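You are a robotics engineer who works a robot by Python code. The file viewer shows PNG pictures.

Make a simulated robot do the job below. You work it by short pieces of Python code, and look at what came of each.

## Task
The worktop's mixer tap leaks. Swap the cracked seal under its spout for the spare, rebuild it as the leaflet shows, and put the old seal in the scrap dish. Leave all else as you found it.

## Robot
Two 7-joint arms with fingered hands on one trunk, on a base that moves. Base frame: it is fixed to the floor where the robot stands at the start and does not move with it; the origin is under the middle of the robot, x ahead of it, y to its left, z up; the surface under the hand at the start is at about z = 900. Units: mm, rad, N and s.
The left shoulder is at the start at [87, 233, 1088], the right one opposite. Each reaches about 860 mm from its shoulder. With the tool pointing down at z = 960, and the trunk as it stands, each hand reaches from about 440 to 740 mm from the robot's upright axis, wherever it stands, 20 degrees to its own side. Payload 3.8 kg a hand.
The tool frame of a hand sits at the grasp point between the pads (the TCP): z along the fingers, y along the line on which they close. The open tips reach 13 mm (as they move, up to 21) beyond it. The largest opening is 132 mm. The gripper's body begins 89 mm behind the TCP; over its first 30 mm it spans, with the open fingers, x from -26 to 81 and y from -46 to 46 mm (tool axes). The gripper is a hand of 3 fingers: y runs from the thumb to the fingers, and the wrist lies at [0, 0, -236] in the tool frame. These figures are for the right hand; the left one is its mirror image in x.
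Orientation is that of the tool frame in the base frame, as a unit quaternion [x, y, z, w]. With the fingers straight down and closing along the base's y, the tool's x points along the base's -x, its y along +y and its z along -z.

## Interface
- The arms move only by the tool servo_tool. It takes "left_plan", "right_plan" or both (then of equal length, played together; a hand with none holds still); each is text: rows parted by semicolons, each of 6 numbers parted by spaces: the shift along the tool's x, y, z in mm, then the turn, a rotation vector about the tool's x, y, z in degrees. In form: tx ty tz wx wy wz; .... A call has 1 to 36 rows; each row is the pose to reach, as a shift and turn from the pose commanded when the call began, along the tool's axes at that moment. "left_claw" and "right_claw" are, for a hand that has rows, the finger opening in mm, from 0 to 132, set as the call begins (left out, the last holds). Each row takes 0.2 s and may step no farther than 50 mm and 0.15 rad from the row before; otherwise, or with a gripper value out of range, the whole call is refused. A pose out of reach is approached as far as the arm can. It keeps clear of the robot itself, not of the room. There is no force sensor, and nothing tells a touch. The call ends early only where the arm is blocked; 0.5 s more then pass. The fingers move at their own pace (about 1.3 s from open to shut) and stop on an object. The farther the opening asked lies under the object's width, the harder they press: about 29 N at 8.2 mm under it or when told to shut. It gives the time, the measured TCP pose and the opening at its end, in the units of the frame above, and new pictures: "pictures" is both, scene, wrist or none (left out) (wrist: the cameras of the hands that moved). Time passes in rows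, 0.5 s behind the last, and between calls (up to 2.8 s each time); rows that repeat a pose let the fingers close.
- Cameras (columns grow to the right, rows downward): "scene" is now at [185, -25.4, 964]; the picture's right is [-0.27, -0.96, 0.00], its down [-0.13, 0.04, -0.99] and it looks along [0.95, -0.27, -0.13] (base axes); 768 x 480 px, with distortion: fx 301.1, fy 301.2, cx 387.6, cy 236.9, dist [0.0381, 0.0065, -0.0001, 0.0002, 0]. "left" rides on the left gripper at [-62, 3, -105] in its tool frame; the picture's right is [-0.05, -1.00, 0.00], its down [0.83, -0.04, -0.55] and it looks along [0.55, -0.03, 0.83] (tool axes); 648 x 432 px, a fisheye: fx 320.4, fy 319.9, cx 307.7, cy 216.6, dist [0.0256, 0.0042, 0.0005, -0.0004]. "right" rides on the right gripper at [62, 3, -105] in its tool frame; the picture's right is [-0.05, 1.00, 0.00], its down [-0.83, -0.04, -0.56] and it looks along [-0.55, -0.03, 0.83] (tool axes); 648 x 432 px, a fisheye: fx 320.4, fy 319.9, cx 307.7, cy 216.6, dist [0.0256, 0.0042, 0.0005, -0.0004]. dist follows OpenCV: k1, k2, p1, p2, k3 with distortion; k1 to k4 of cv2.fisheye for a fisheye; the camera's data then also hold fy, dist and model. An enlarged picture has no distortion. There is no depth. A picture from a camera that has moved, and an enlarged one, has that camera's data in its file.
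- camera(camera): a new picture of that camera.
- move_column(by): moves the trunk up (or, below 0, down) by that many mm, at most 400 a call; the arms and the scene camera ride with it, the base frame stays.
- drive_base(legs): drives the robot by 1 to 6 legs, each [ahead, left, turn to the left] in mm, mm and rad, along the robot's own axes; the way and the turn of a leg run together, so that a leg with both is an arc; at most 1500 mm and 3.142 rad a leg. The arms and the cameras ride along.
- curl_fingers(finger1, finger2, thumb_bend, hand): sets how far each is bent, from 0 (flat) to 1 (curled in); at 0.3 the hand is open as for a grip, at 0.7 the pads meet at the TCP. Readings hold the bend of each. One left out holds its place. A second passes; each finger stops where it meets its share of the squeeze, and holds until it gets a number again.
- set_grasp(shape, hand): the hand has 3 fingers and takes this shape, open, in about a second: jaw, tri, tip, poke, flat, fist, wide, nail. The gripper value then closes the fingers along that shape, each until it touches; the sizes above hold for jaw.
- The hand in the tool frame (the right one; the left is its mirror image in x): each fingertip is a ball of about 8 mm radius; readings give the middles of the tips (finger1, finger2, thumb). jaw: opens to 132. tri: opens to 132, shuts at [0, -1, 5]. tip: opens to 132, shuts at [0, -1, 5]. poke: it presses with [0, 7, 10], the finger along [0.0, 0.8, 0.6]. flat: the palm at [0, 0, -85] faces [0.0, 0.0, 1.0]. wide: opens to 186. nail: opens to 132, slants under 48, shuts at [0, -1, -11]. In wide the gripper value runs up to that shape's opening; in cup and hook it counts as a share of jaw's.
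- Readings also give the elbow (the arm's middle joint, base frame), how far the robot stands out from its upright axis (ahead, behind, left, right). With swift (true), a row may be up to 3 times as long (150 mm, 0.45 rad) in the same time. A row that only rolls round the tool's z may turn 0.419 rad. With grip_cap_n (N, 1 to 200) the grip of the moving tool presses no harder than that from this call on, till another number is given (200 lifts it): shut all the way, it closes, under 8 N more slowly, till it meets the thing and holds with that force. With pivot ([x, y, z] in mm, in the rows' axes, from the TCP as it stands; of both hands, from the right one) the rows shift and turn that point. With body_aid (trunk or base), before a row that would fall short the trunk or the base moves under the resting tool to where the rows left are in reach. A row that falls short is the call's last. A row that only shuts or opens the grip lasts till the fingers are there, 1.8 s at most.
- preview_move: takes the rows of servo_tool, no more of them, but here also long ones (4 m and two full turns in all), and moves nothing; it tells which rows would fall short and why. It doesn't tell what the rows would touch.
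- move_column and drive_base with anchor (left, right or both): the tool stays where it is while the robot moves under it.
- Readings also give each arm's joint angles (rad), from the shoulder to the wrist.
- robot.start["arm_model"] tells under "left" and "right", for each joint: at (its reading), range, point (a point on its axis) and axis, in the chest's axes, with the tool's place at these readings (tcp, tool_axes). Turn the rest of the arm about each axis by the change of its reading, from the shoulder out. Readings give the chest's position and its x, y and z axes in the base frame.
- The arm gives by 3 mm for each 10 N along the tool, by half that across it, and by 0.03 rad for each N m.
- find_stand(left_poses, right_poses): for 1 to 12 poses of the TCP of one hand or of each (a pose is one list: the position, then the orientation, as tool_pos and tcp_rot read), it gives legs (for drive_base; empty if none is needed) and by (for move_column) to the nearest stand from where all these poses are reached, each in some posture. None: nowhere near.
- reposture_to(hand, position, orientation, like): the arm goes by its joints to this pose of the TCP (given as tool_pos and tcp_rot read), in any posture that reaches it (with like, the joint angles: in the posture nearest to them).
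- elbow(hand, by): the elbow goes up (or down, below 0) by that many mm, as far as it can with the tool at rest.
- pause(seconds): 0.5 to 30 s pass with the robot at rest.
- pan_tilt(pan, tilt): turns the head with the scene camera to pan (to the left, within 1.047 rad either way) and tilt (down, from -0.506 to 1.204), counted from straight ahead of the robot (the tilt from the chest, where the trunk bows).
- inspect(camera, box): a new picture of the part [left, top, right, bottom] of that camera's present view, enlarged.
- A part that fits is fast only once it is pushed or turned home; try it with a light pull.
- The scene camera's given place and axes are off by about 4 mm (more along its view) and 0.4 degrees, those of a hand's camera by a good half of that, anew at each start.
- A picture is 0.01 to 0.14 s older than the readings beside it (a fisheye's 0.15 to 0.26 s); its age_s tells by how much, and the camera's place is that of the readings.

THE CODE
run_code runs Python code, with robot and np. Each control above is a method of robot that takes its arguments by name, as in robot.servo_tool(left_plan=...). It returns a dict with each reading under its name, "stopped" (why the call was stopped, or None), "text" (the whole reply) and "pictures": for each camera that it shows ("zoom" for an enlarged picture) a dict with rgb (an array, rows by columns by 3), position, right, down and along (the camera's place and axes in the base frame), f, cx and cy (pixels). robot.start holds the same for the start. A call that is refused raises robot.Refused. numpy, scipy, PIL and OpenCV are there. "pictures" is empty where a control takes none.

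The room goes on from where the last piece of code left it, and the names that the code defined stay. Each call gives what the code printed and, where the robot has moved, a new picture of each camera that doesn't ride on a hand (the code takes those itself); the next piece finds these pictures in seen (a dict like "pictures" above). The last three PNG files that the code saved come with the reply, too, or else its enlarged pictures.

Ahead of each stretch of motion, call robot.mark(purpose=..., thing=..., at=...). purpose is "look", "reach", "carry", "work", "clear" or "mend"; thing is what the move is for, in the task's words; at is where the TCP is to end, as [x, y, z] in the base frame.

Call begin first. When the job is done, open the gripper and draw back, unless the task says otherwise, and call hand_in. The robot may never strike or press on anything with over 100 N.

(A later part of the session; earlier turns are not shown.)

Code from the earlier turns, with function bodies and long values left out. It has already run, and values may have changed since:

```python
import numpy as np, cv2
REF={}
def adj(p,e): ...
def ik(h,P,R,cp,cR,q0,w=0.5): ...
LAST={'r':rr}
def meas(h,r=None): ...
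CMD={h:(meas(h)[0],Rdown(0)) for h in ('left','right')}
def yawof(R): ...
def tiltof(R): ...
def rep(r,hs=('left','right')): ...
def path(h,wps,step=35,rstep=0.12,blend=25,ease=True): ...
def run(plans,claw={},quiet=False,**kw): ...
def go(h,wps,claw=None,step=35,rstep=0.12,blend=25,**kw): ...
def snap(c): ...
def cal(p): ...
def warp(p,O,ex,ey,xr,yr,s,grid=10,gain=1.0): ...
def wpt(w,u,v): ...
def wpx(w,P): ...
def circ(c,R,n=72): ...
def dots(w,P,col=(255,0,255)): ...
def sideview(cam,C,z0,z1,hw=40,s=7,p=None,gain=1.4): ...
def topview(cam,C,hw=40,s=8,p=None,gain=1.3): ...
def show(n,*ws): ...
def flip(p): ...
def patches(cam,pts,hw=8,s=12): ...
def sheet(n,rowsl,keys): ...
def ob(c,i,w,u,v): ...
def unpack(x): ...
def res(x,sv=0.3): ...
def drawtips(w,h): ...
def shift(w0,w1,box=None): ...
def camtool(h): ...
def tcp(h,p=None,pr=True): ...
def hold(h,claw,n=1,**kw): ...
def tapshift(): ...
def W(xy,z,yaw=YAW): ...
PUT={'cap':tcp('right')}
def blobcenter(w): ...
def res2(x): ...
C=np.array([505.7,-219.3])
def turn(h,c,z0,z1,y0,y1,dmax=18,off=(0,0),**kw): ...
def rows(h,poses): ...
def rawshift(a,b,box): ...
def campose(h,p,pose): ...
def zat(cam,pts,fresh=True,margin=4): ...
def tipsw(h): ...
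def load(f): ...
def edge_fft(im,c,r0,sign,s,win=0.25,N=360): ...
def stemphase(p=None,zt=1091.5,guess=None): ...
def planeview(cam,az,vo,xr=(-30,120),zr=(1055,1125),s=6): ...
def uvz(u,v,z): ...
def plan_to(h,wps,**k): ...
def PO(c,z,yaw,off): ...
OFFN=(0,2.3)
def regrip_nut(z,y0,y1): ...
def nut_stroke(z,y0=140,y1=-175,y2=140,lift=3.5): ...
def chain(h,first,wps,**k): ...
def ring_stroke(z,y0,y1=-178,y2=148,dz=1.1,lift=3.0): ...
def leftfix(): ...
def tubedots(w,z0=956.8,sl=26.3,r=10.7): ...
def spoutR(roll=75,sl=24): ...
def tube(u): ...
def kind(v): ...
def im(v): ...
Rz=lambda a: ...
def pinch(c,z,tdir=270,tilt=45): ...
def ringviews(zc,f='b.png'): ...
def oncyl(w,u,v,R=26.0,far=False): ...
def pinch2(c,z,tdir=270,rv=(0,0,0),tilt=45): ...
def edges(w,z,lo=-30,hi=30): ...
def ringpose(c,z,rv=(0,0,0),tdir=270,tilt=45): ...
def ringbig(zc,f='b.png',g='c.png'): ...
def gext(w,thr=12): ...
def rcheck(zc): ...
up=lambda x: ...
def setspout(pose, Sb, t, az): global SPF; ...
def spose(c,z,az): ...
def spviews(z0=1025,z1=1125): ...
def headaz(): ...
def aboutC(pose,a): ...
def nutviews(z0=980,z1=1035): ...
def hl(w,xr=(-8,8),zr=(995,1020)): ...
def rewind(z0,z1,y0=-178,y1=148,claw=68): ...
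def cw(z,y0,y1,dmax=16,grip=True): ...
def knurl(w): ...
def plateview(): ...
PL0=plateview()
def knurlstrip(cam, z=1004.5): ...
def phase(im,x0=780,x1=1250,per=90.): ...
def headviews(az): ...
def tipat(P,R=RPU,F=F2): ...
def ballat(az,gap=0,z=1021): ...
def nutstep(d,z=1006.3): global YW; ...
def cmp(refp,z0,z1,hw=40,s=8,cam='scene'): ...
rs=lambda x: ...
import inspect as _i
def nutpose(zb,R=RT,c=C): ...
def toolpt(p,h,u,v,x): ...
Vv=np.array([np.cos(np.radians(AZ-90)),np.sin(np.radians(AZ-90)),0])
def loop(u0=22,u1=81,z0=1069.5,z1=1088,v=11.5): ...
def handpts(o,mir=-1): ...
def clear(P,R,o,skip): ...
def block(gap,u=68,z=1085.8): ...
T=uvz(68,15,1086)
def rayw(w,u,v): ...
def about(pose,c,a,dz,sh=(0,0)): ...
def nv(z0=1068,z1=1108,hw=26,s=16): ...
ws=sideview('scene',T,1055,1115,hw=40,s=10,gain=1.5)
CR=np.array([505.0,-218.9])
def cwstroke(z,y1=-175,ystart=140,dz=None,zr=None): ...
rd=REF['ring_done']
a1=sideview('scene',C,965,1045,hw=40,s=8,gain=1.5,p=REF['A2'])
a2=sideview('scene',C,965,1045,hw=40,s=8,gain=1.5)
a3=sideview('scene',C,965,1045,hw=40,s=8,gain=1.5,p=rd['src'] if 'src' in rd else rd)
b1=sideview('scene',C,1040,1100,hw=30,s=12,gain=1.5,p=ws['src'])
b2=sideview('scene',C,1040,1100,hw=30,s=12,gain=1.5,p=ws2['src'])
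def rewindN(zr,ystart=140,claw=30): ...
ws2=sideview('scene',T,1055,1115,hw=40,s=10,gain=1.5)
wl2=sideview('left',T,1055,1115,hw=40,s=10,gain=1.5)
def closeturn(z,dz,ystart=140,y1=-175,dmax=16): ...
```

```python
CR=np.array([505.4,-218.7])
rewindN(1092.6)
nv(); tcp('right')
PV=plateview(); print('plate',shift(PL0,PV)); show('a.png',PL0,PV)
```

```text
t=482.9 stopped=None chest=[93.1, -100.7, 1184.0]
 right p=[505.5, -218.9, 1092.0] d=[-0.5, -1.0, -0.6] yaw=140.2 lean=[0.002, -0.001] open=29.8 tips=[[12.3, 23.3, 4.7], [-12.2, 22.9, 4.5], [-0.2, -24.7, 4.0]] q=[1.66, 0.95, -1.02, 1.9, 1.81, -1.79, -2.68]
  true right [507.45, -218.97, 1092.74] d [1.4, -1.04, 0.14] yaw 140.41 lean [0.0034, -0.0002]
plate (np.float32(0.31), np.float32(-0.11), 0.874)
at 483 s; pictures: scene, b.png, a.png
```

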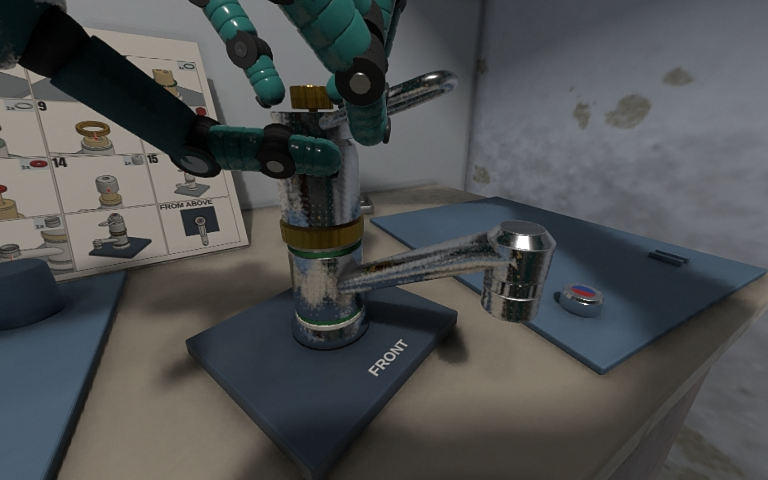

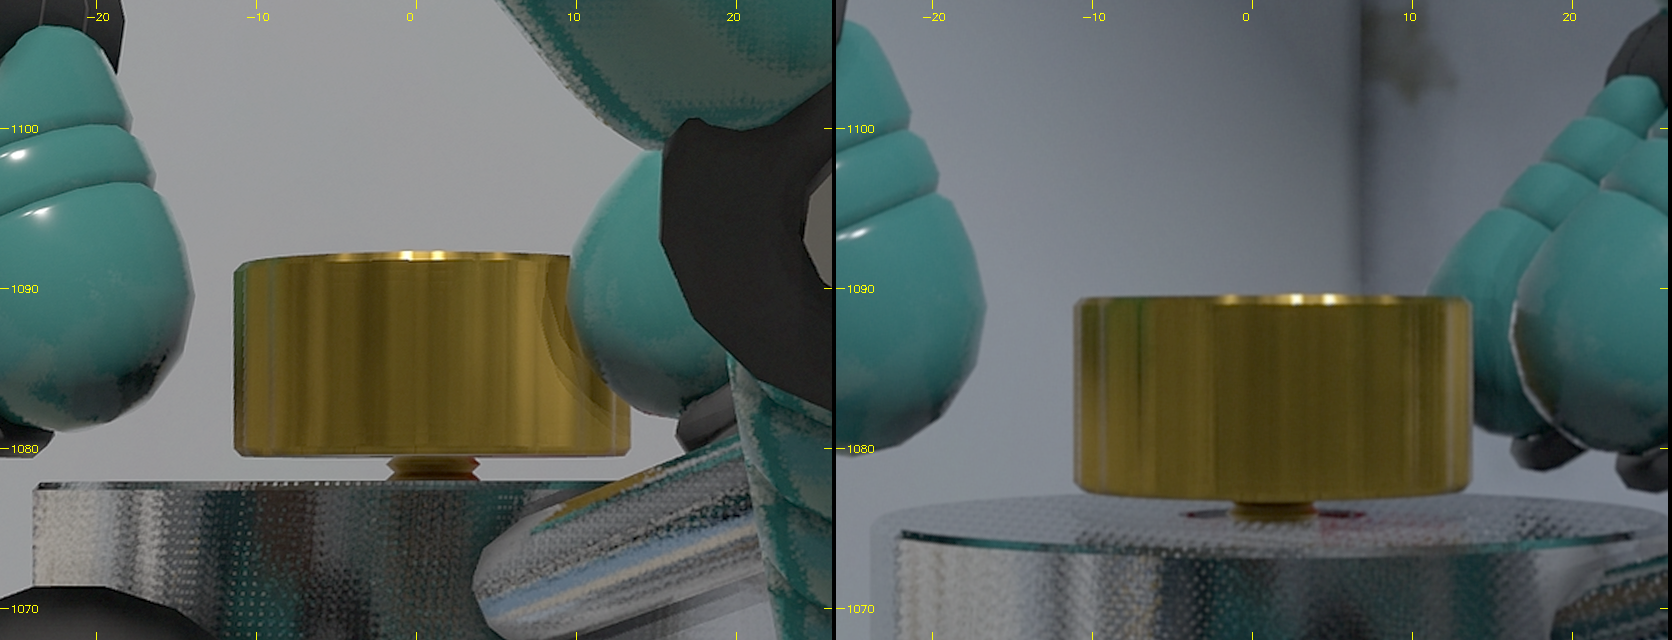

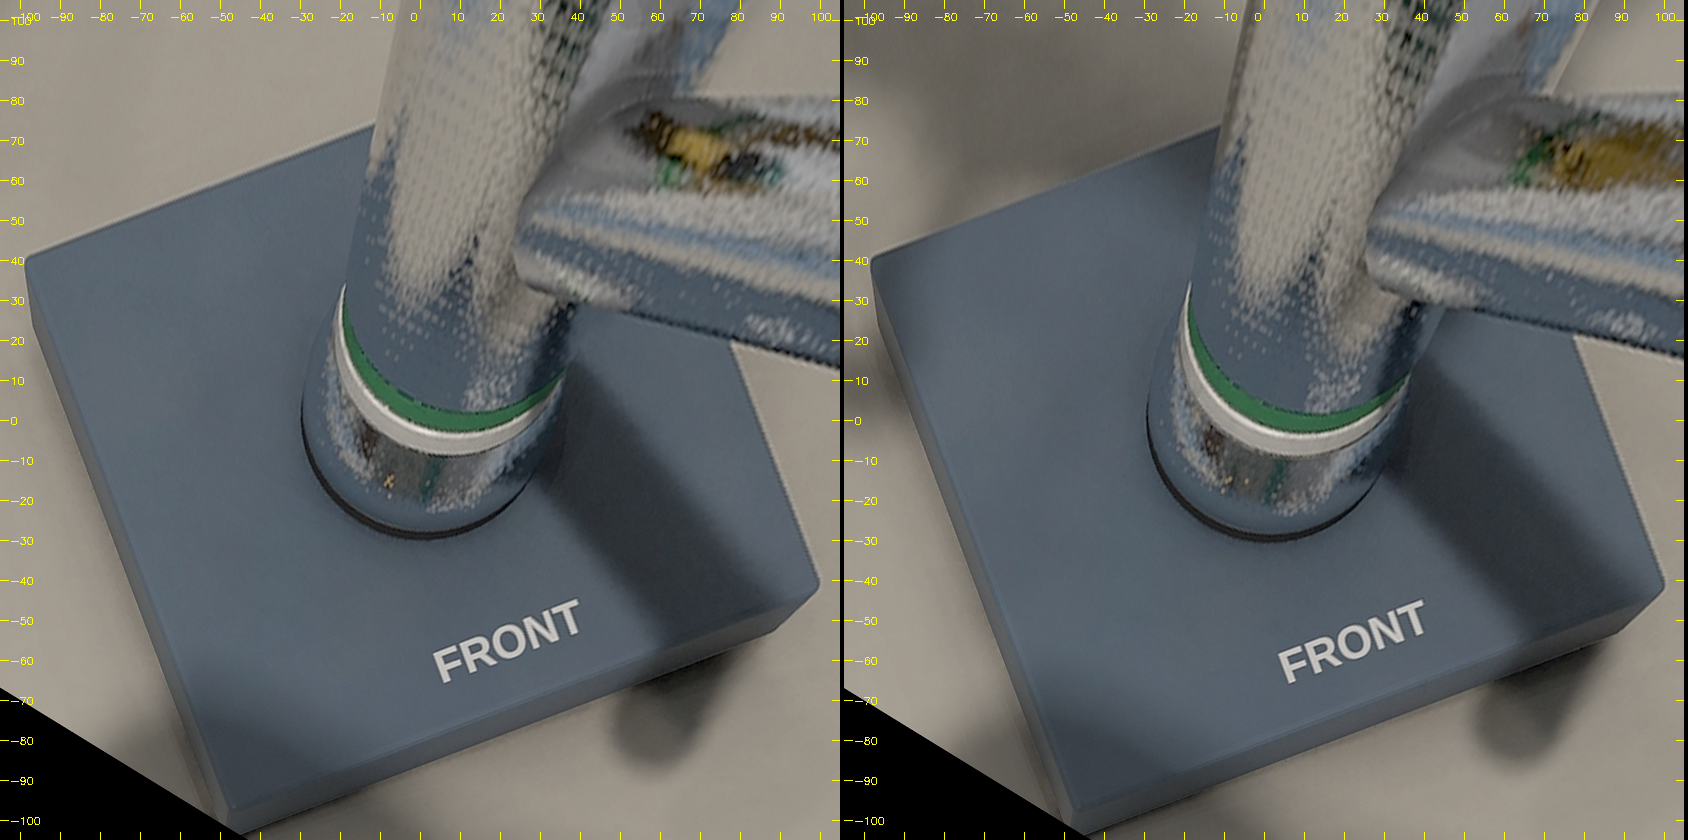

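```python
closeturn(1091.0,0.7)
w1a,_=nv(); tcp('right')
rewindN(1092.4)
w1,w2=nv(); tcp('right')
rn=REF['nut']; print([type(x) for x in rn]); r0=rn[0]; r0=r0['src'] if 'src' in r0 else r0
wr=sideview('scene',C,1068,1108,hw=26,s=16,gain=1.5,p=r0); show('a.png',w1a,wr)
```

```text
17.0 [[11.5, 14.6, 4.0], [-12.4, 15.5, 5.0], [-0.1, -15.7, 3.4]]
t=488.8 stopped=None chest=[93.2, -100.7, 1184.0]
 right p=[504.7, -217.2, 1090.2] d=[-0.5, -0.8, -0.1] yaw=-175.2 lean=[-0.006, -0.0] open=16.7 tips=[[12.5, 15.0, 4.9], [-12.4, 15.5, 5.0], [-0.1, -15.7, 3.4]] q=[2.08, 1.04, -1.59, 1.9, 2.03, -1.43, 2.7]
  true right [507.06, -216.52, 1089.77] d [1.86, -0.12, -0.53] yaw -175.07 lean [-0.0027, 0.0023]
t=493.4 stopped=None chest=[93.3, -100.7, 1183.8]
 right p=[506.1, -218.6, 1093.1] d=[0.1, -0.7, 0.7] yaw=140.0 lean=[0.001, 0.004] open=31.9 tips=[[11.7, 22.9, 4.7], [-11.4, 23.0, 5.3], [-0.5, -24.2, 4.7]] q=[1.65, 0.95, -1.0, 1.9, 1.81, -1.8, -2.66]
  true right [506.74, -217.41, 1093.76] d [0.7, 0.52, 1.36] yaw 140.02 lean [0.0025, 0.0041]
[<class 'dict'>, <class 'dict'>]
at 493 s; pictures: scene, b.png, a.png
```

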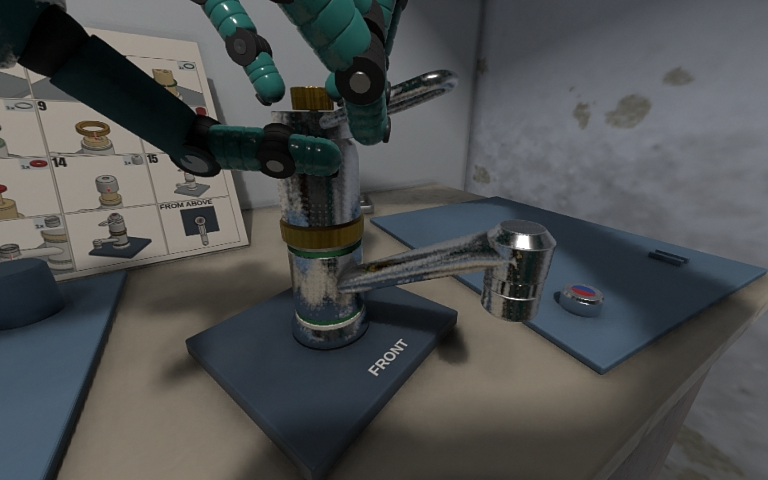

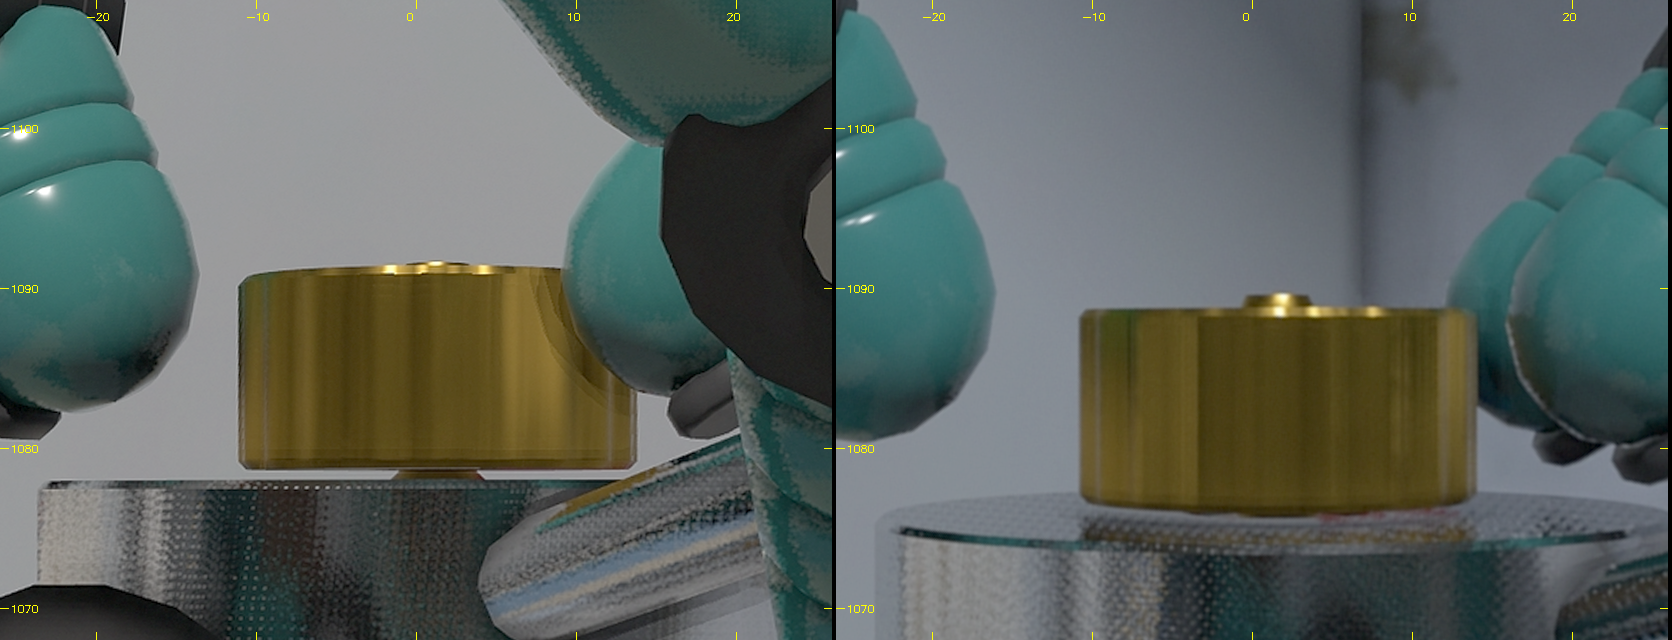

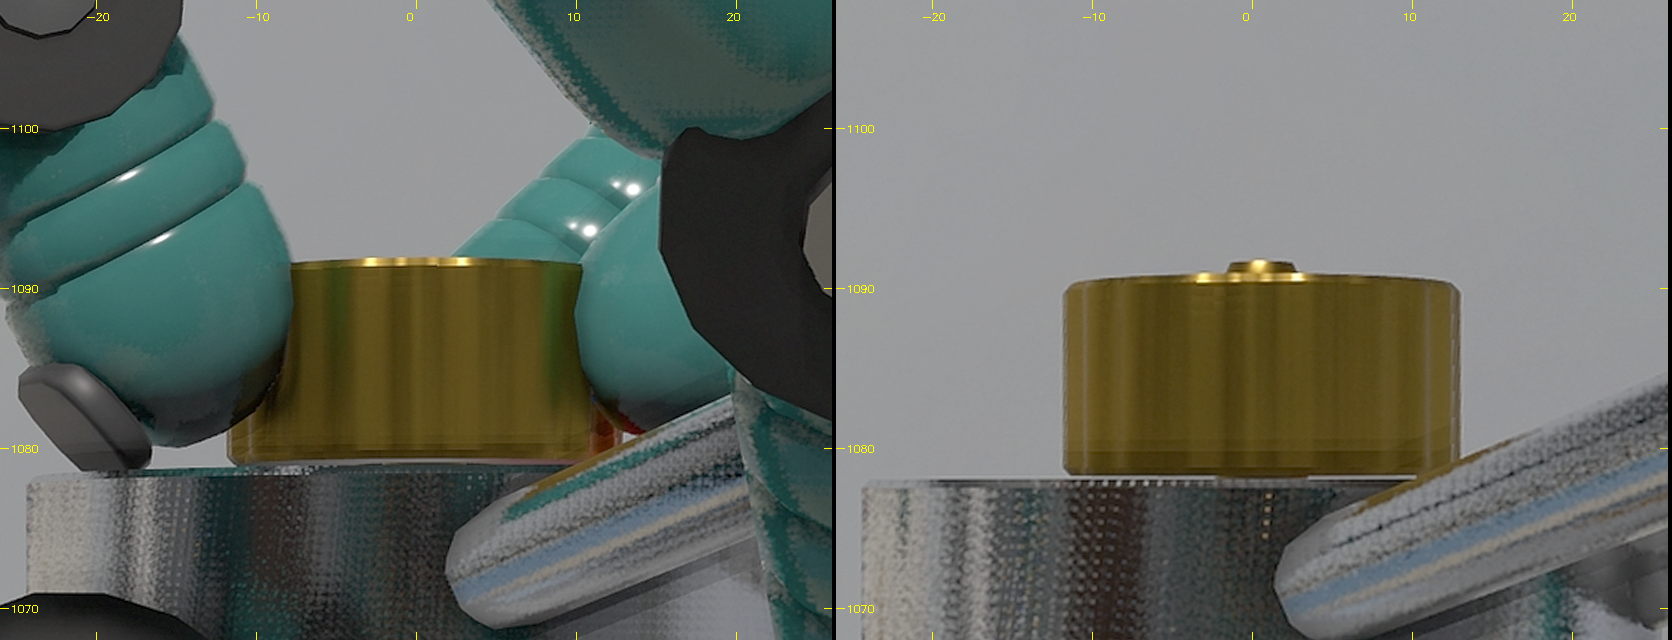

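```python
z=1090.9
r=run({'right':[PO(CR,z+0.6,140,OFFN)]+[PO(CR,z,140,OFFN)]*3},{'right':8},quiet=True); print(r['right_opening'],r['right_fingertips'])
ps=turn('right',CR,z,z-0.5,140,5,off=OFFN,dmax=16)[:-1]+[PO(CR,z-0.6,y,OFFN) for y in np.arange(2,-56,-9.5)]
print([round(yawof(R)) for _,R in ps])
run({'right':ps}); print(LAST['r']['left_fingertips'])
w1,w2=nv(); tcp('right'); tcp('left')
ws2=sideview('scene',T,1055,1115,hw=40,s=10,gain=1.5); wl2=sideview('left',T,1055,1115,hw=40,s=10,gain=1.5); show('a.png',ws2,wl2)
K0=topview('right',[*C,1090.7],hw=20,s=20); show('c.png',K0)
```

```text
18.1 [[11.9, 16.1, 4.3], [-12.1, 17.1, 5.0], [0.1, -15.1, 2.6]]
[134, 119, 104, 89, 74, 59, 44, 29, 14, 2, -7, -17, -26, -36, -46, -55]
t=498.2 stopped=None chest=[93.0, -100.7, 1183.9]
 right p=[503.8, -220.3, 1091.8] d=[0.3, -0.3, 1.5] yaw=-54.8 lean=[0.002, -0.001] open=17.8 tips=[[11.4, 15.4, 4.2], [-12.1, 17.1, 5.0], [0.1, -15.1, 2.6]] q=[1.87, 1.04, -1.32, 1.92, 1.92, -1.59, 0.68]
[[-11.9, 17.9, 4.6], [12.0, 17.6, 4.5], [0.7, -18.4, 3.7]]
  true right [504.68, -220.12, 1090.11] d [1.17, -0.1, -0.19] yaw -54.84 lean [0.002, -0.0008]
  true left [438.37, -206.59, 1068.89] d [-1.24, 2.73, -0.54] yaw 113.09 lean [-0.0776, -0.862]
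at 498 s; pictures: scene, b.png, a.png, c.png
```

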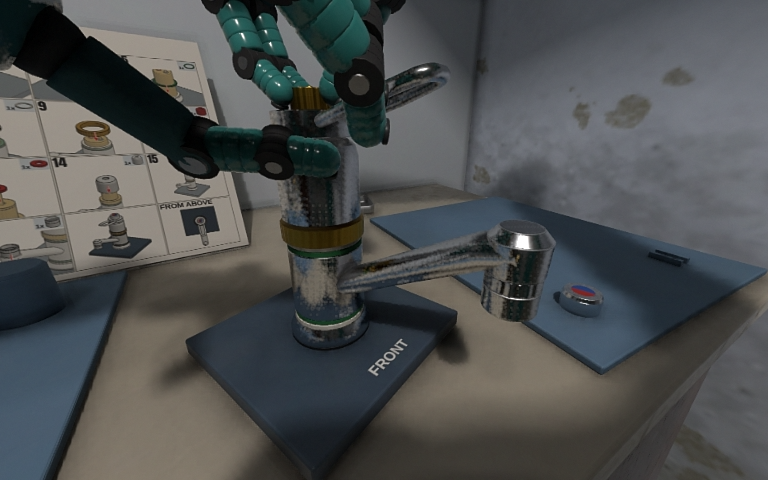

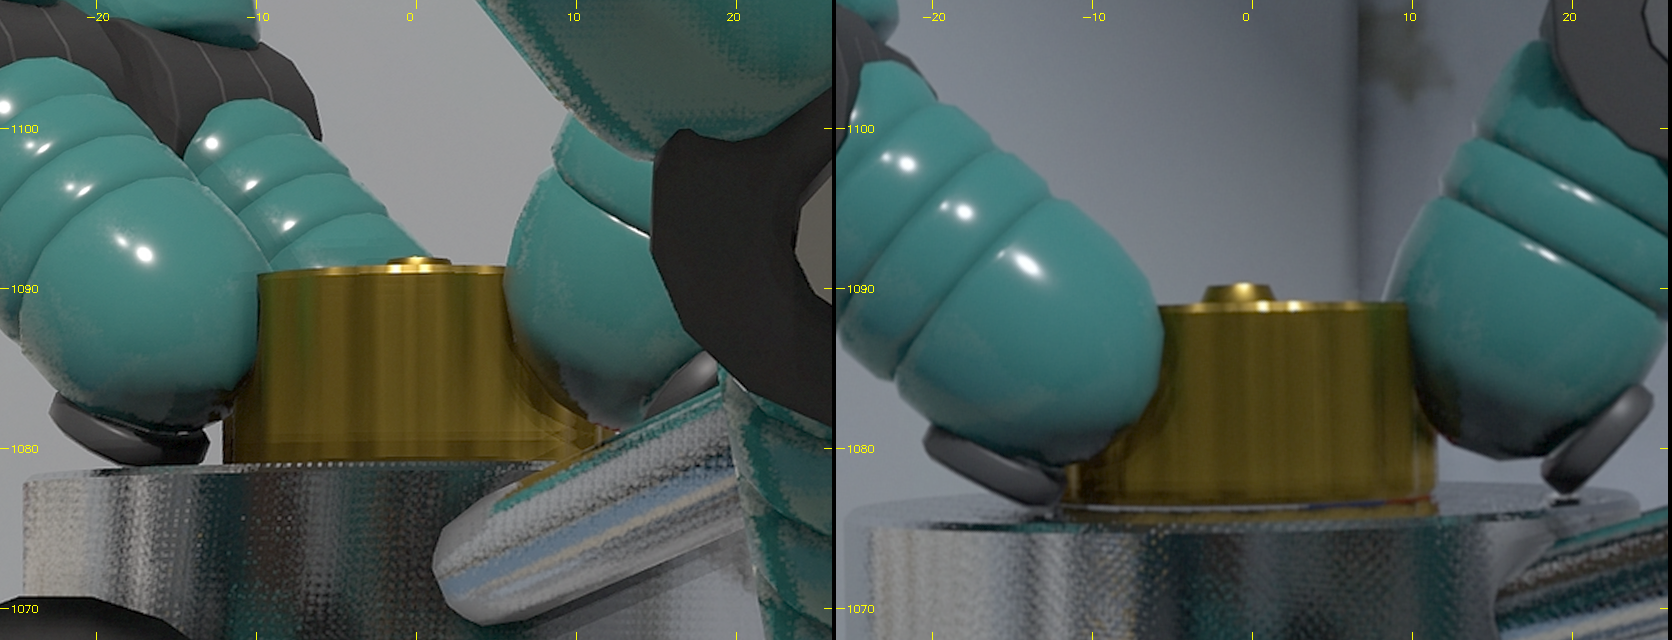

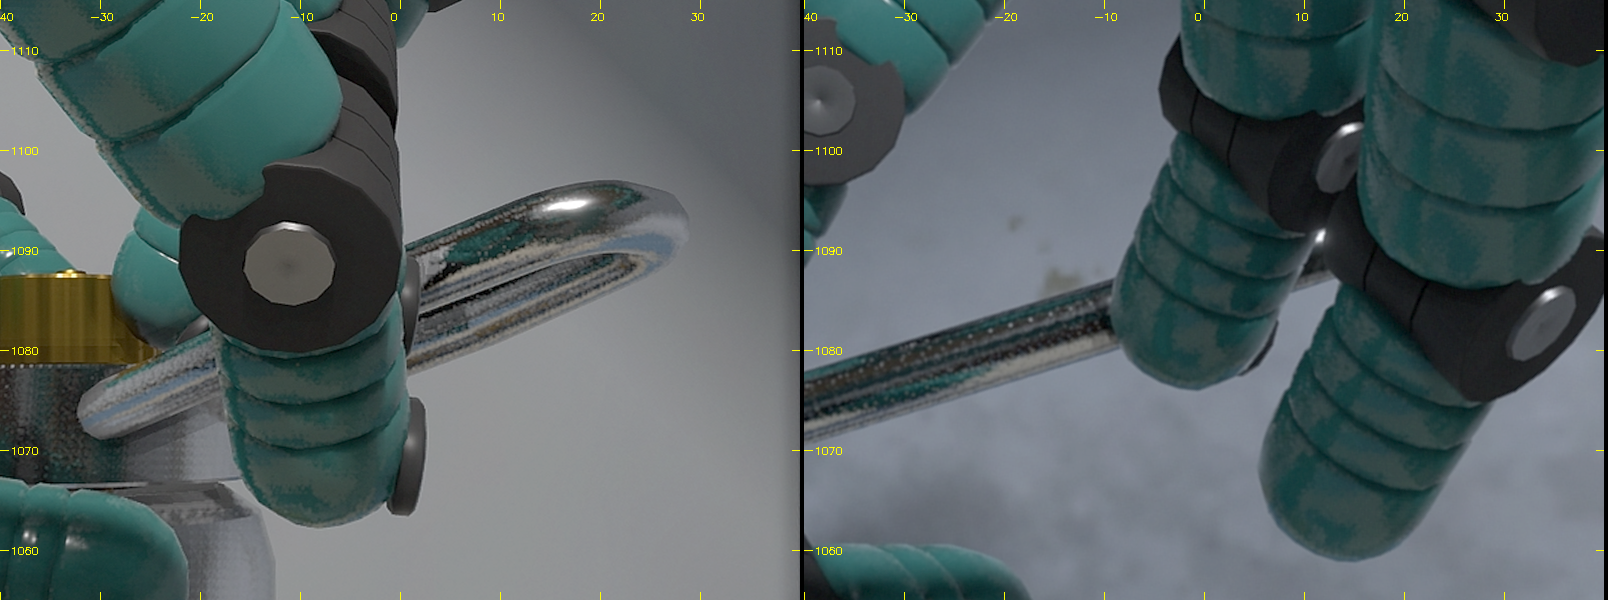

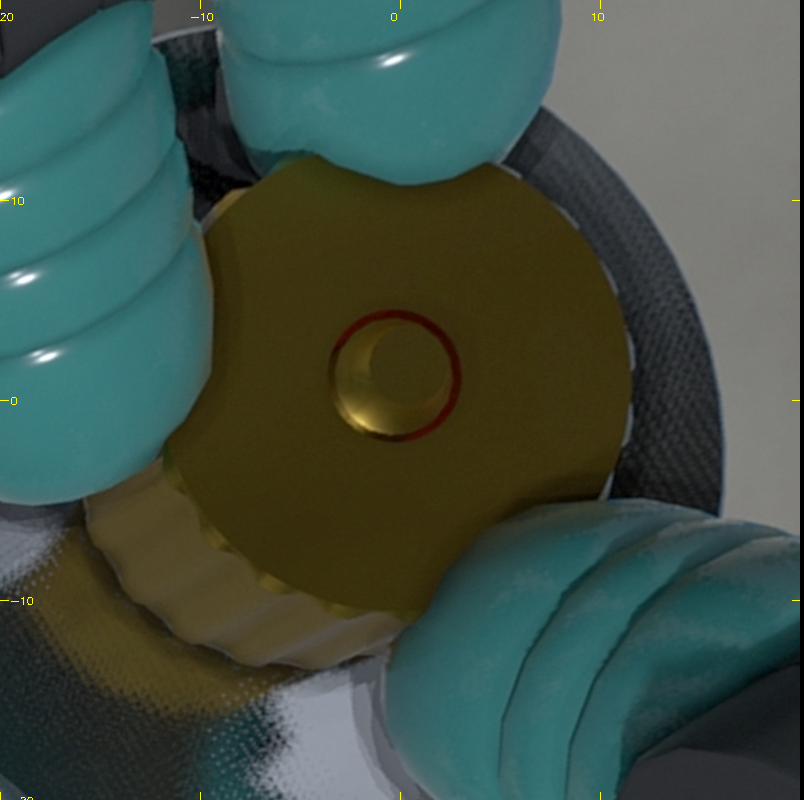

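```python
P,R=CMD['right']
run({'right':[(P+[0,0,0.3],R),PO(CR,1092.4,-55,(0,1.5)),PO(CR,1093,-55,(0,1.2))]},{'right':32})
w1,w2=nv(); tcp('right'); tcp('left')
a=sideview('scene',C,1074,1096,hw=15,s=30,gain=1.5,p=r0); b=sideview('scene',C,1074,1096,hw=15,s=30,gain=1.5); show('a.png',a,b)
ws2=sideview('scene',T,1055,1115,hw=40,s=10,gain=1.5); wl2=sideview('left',T,1055,1115,hw=40,s=10,gain=1.5); show('c.png',ws2,wl2)
```

```text
t=499.8 stopped=None chest=[93.2, -100.7, 1183.9]
 right p=[503.8, -220.3, 1094.1] d=[-0.6, -0.9, 1.1] yaw=-54.9 lean=[0.002, -0.001] open=31.0 tips=[[11.9, 23.9, 5.6], [-12.0, 24.4, 5.0], [0.5, -25.3, 3.8]] q=[1.88, 1.04, -1.31, 1.92, 1.93, -1.59, 0.68]
  true right [504.07, -220.23, 1093.26] d [-0.35, -0.84, 0.26] yaw -54.96 lean [-0.0, 0.0007]
  true left [438.28, -208.16, 1068.22] d [-1.34, 1.16, -1.2] yaw 113.28 lean [-0.0743, -0.8623]
at 500 s; pictures: scene, b.png, a.png, c.png
```

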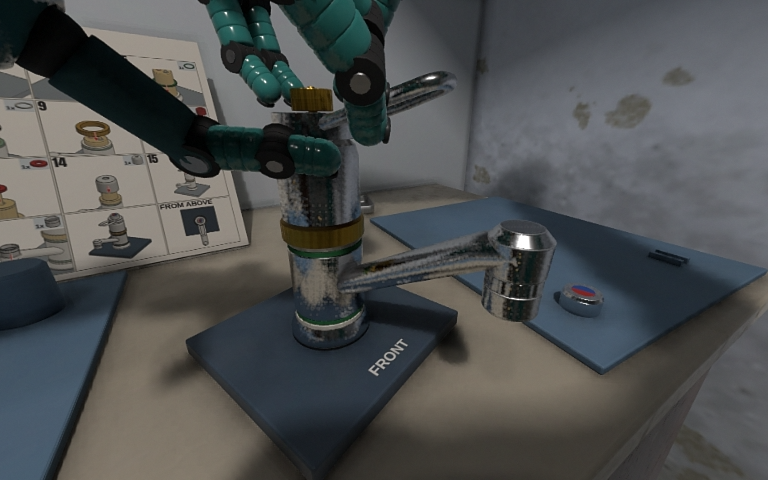

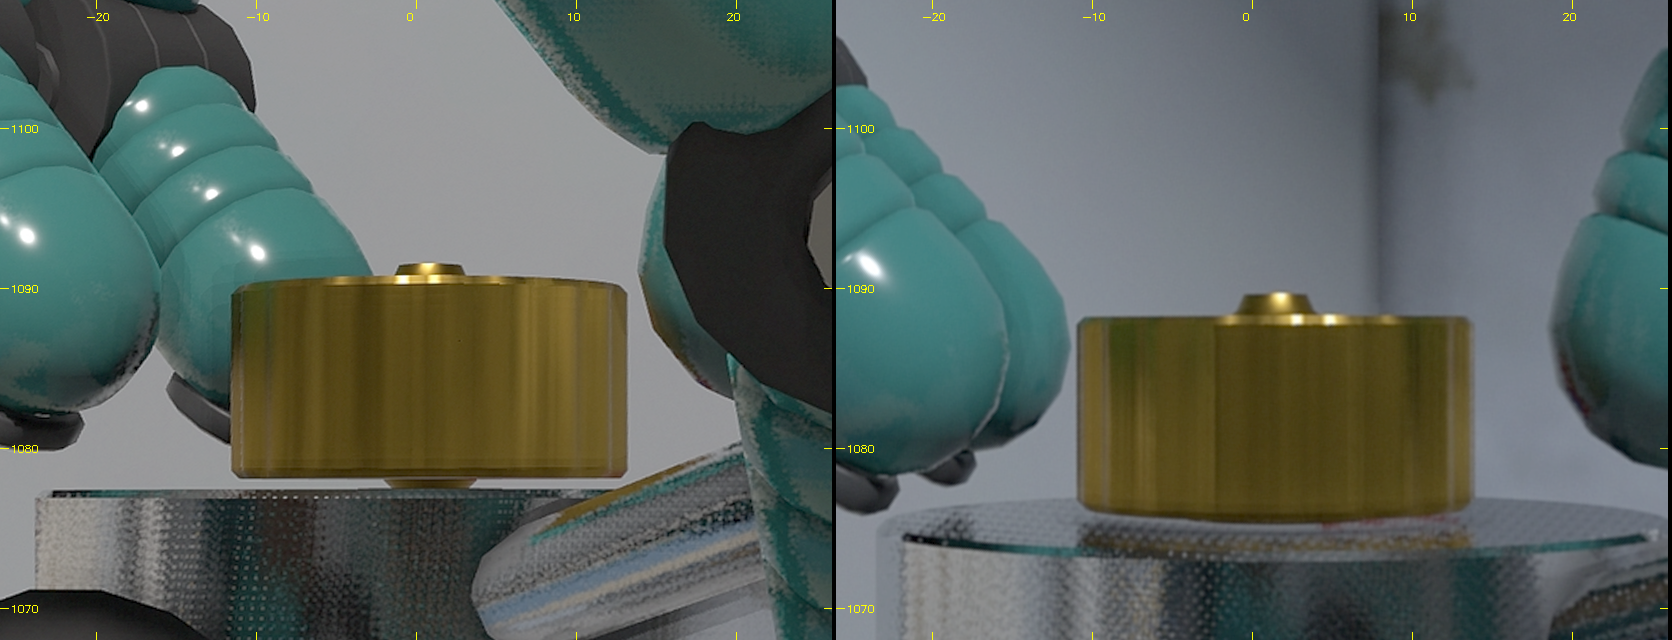

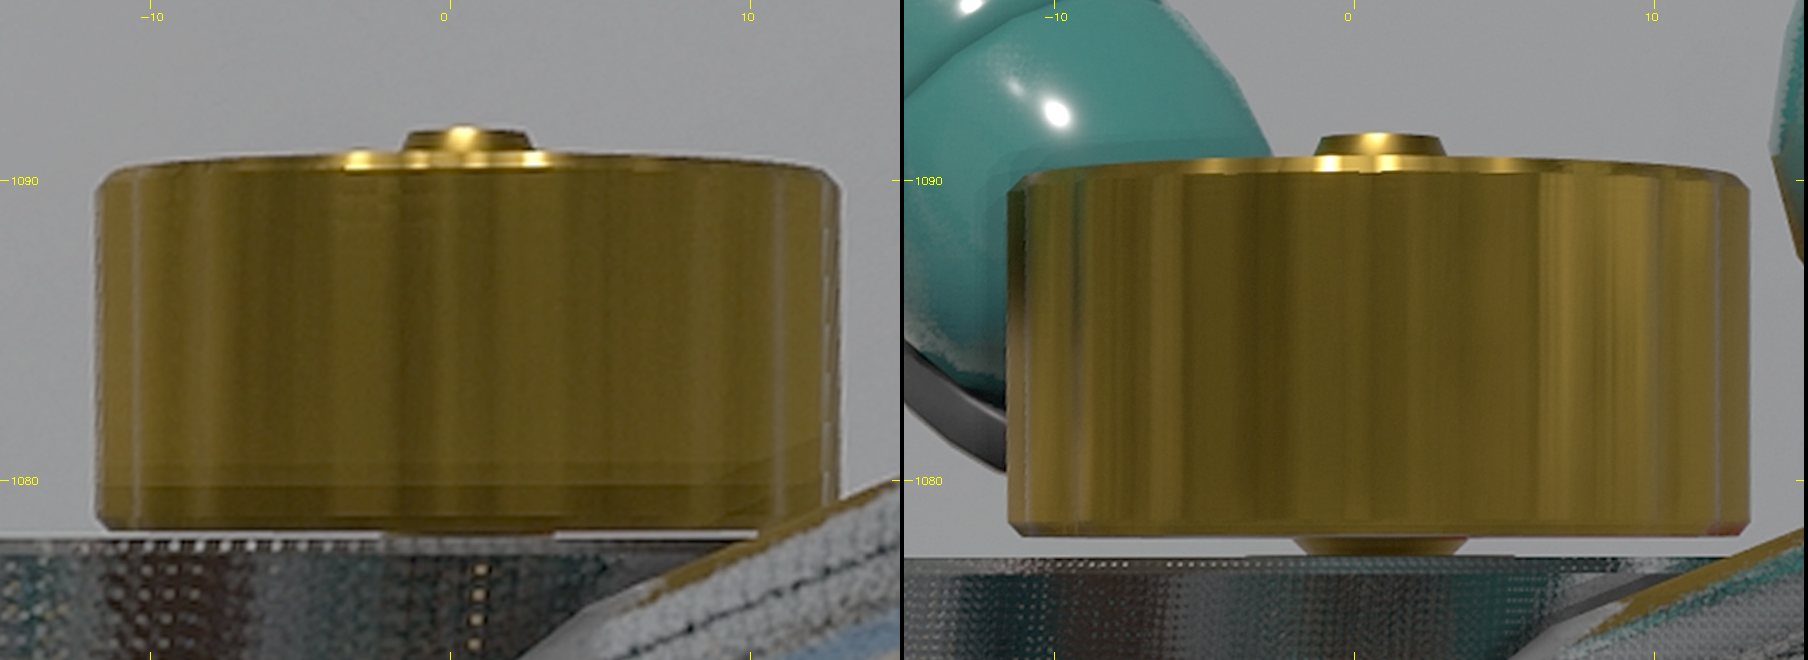

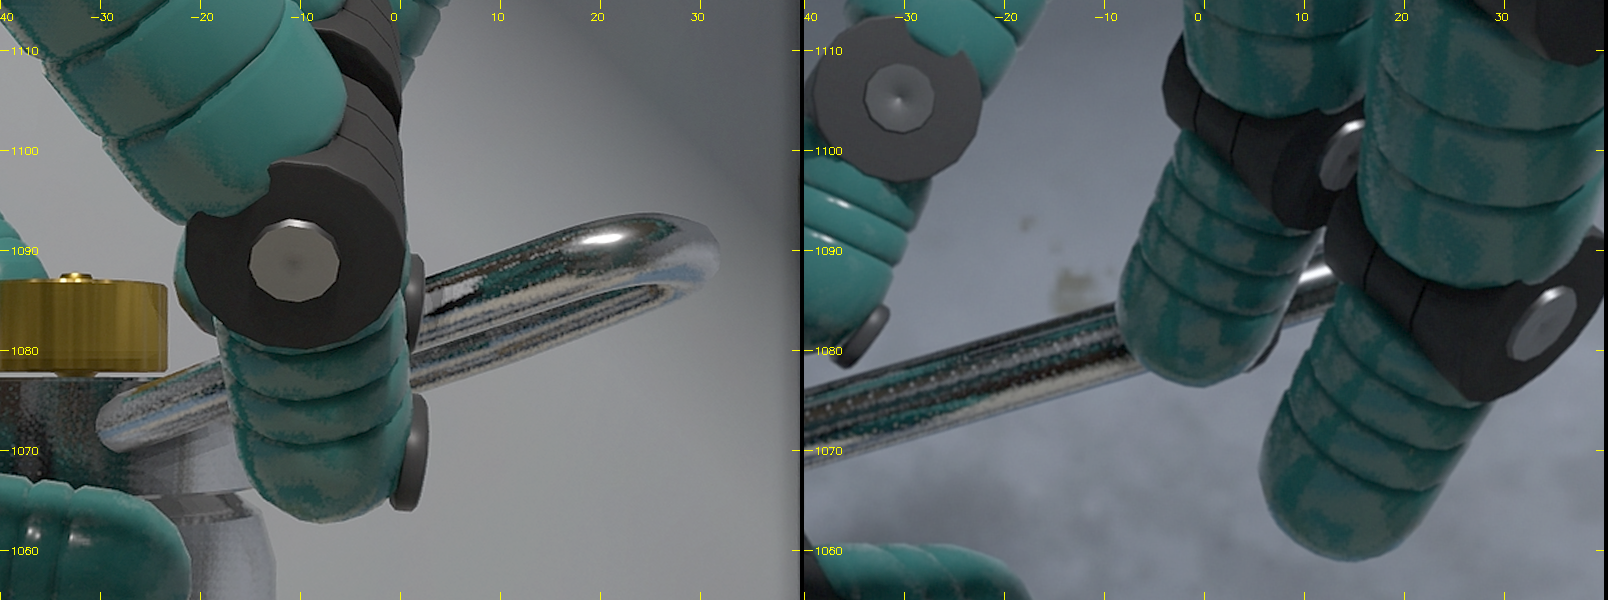

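```python
print(LAST['r']['left_fingertips'])
a=sideview('scene',C,1052,1084,hw=29,s=15,gain=1.5,p=REF['A1']); b=sideview('scene',C,1052,1084,hw=29,s=15,gain=1.5); show('a.png',a,b)
print(cal(REF['A1'])['position'],cal(b['src'])['position'],cal(r0)['position'])
K1=topview('right',[*C,1078],hw=32,s=14); show('c.png',K1)
print(PUT)
```

```text
[[-11.9, 17.9, 4.6], [12.0, 17.6, 4.5], [0.7, -18.4, 3.7]]
[ 309.1029 -152.9939 1076.9428] [ 308.8938 -153.222  1076.8417] [ 308.9032 -152.9952 1077.4441]
{'cap': (array([ 415.7658, -430.5668,  922.1382]), array([[-0.9354, -0.3535,  0.0018],
       [-0.3535,  0.9354,  0.0017],
       [-0.0023,  0.0009, -1.    ]])), 'nut': (array([ 415. , -520. ,  922.5]), array([[-0.1736, -0.9848,  0.    ],
       [-0.9848,  0.1736,  0.    ],
       [-0.    ,  0.    , -1.    ]])), 'lever': (array([ 650. , -560. ,  922.3]), array([[-0.9361, -0.3518,  0.    ],
       [-0.3518,  0.9361,  0.    ],
       [-0.    ,  0.    , -1.    ]])), 'dome': (array([ 500. , -545. ,  942.2]), array([[-0.9361, -0.3518,  0.    ],
       [-0.3518,  0.9361,  0.    ],
       [ 0.    ,  0.    , -1.    ]])), 'ring': (array([ 525. , -440. ,  922.3]), array([[-0., -1.,  0.],
       [-1.,  0.,  0.],
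       [ 0.,  0., -1.]]))}
at 500 s; pictures: a.png, c.png
```

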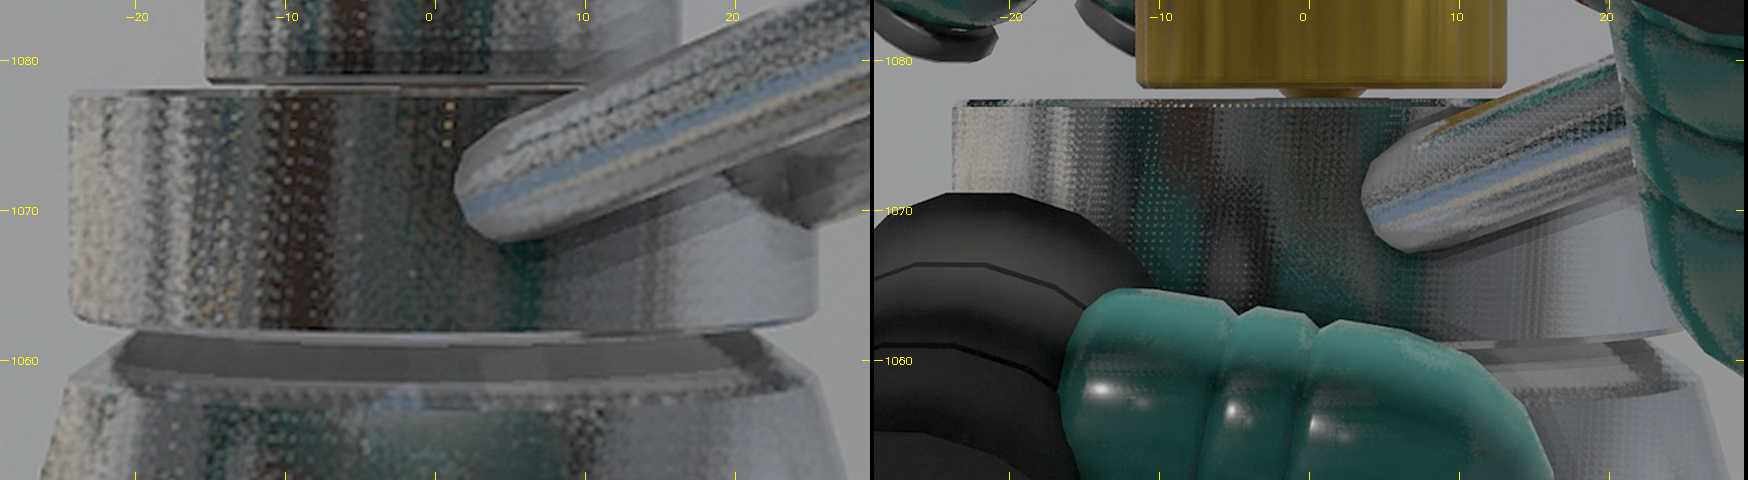

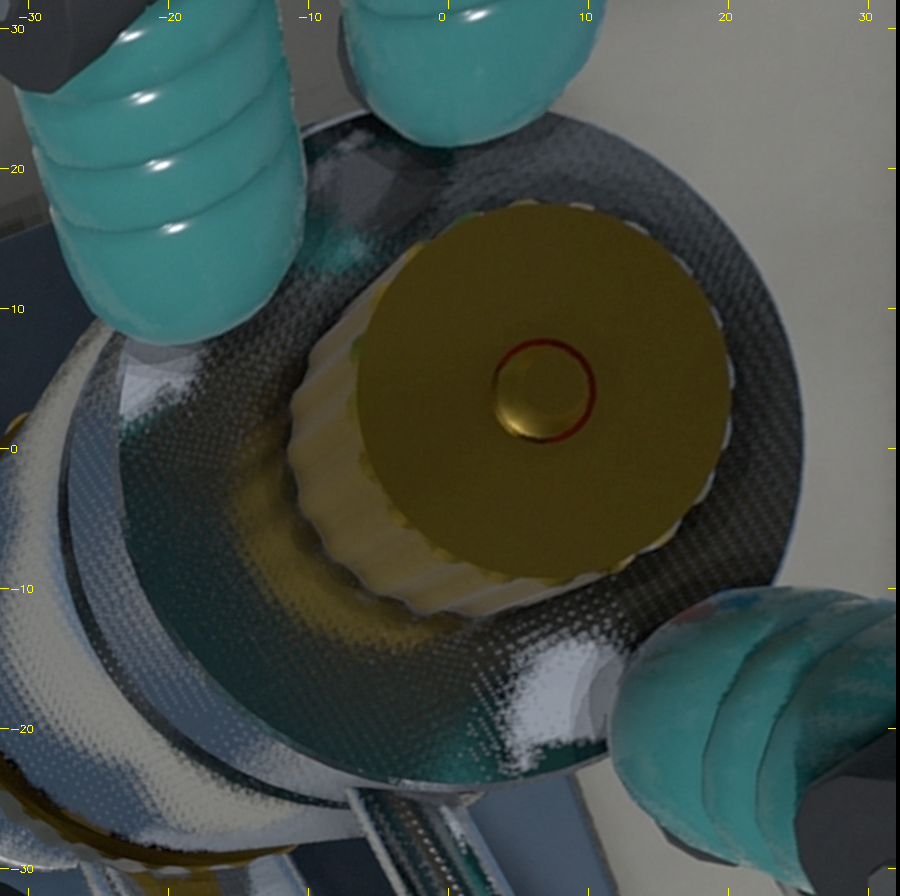

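```python
robot.mark(purpose='mend',thing='lever (press its hub home again)',at=[505,-219,1085])
PL,RL=CMD['left']
CP=np.array([505.5,-218.8]); of=(0,1.6)
run({'right':[PO(CP,1093,-55,of)]*2+[PO(CP,1092,-55,of)],'left':[(PL+Vv*3+[0,0,0.7],RL),(PL+Vv*5+[0,0,1],RL)]},{'right':23})
a=sideview('scene',C,1068,1100,hw=29,s=15,gain=1.5); b=sideview('left',C,1068,1100,hw=29,s=15,gain=1.5); show('a.png',a,b)
```

```text
t=500.9 stopped=None chest=[92.6, -100.7, 1183.9]
 right p=[502.4, -220.3, 1094.4] d=[-1.8, -0.6, 2.4] yaw=-54.9 lean=[0.002, -0.001] open=22.2 tips=[[11.7, 15.4, 4.7], [-11.8, 15.4, 4.1], [0.4, -15.2, 2.3]] q=[1.88, 1.04, -1.31, 1.91, 1.93, -1.6, 0.67]
 left p=[437.6, -201.7, 1070.8] d=[-0.2, 3.0, 0.4] yaw=113.4 lean=[-0.074, -0.862] open=20.2 tips=[[-11.9, 17.9, 4.6], [12.0, 17.6, 4.5], [0.7, -18.4, 3.7]] q=[1.48, 0.92, -1.23, 2.15, -1.37, 0.51, 2.15]
at 501 s; pictures: scene, a.png
```

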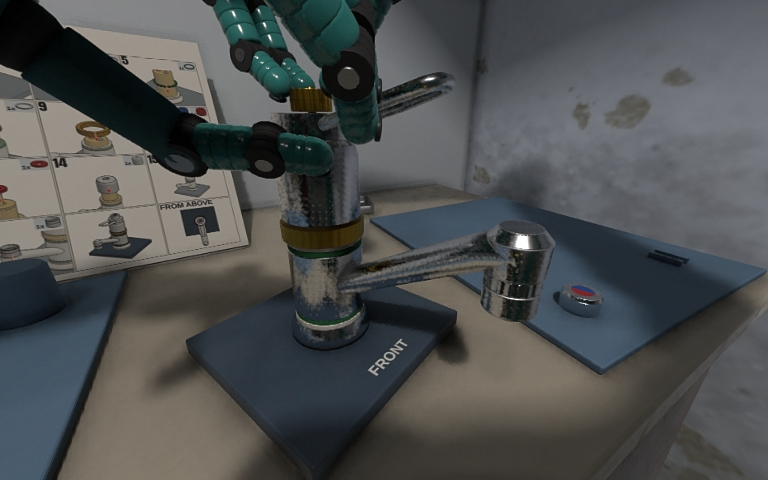

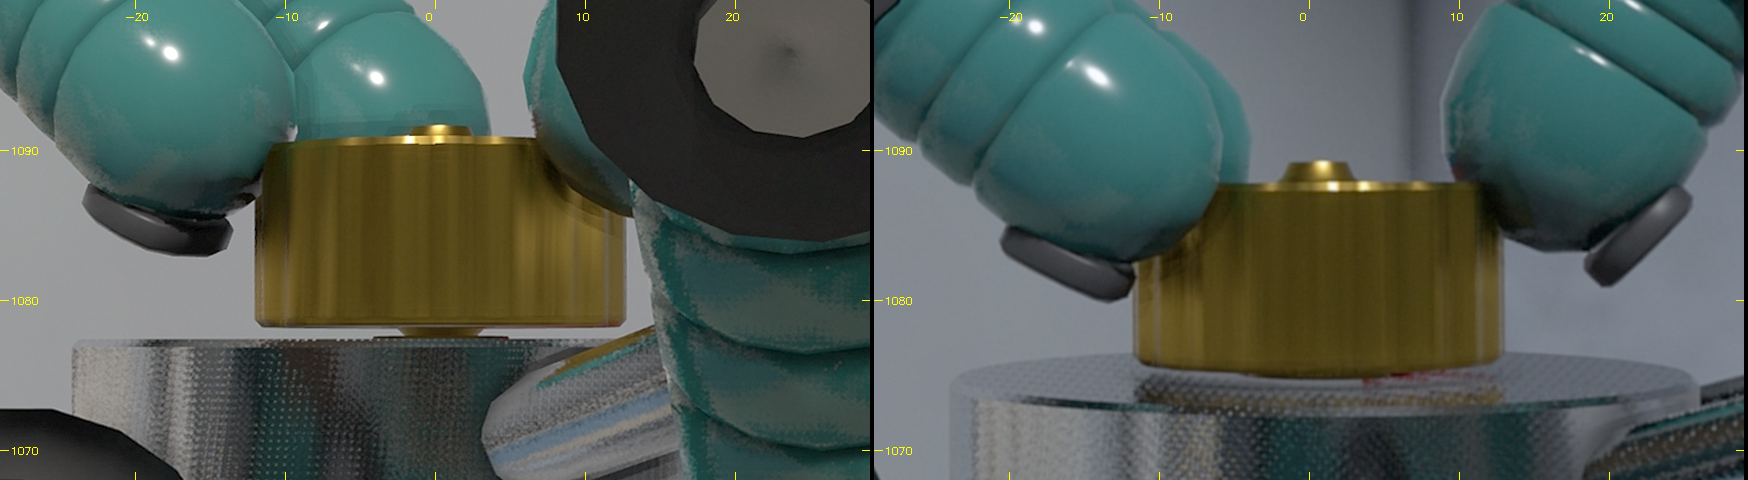

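```python
CP=np.array([505.9,-218.5]); of=(0,1.0)
run({'right':[PO(CP,1094,-55,of)]*3},{'right':25.5})
run({'right':[PO(CP,z_,-55,of) for z_ in (1091.5,1089,1086.5,1085,1085)]}); tcp('right')
a=sideview('scene',C,1068,1100,hw=29,s=15,gain=1.5); b=sideview('left',C,1068,1100,hw=29,s=15,gain=1.5); show('a.png',a,b)
```

```text
t=501.6 stopped=None chest=[93.2, -100.8, 1183.8]
 right p=[504.7, -221.0, 1095.7] d=[-0.4, -1.9, 1.7] yaw=-54.9 lean=[0.002, -0.001] open=25.7 tips=[[12.1, 16.9, 2.7], [-12.2, 17.3, 4.5], [-0.2, -17.7, 2.5]] q=[1.88, 1.03, -1.31, 1.91, 1.93, -1.6, 0.67]
t=502.9 stopped=None chest=[92.3, -99.9, 1184.4]
 right p=[504.9, -220.0, 1088.8] d=[-0.2, -0.9, 3.8] yaw=-54.9 lean=[0.002, -0.001] open=25.1 tips=[[12.8, 16.2, 3.9], [-12.2, 17.3, 4.5], [-0.2, -17.7, 2.5]] q=[1.87, 1.03, -1.32, 1.91, 1.92, -1.59, 0.68]
  true right [505.58, -219.76, 1089.23] d [0.5, -0.68, 4.23] yaw -54.98 lean [0.0003, 0.0015]
at 503 s; pictures: scene, a.png
```

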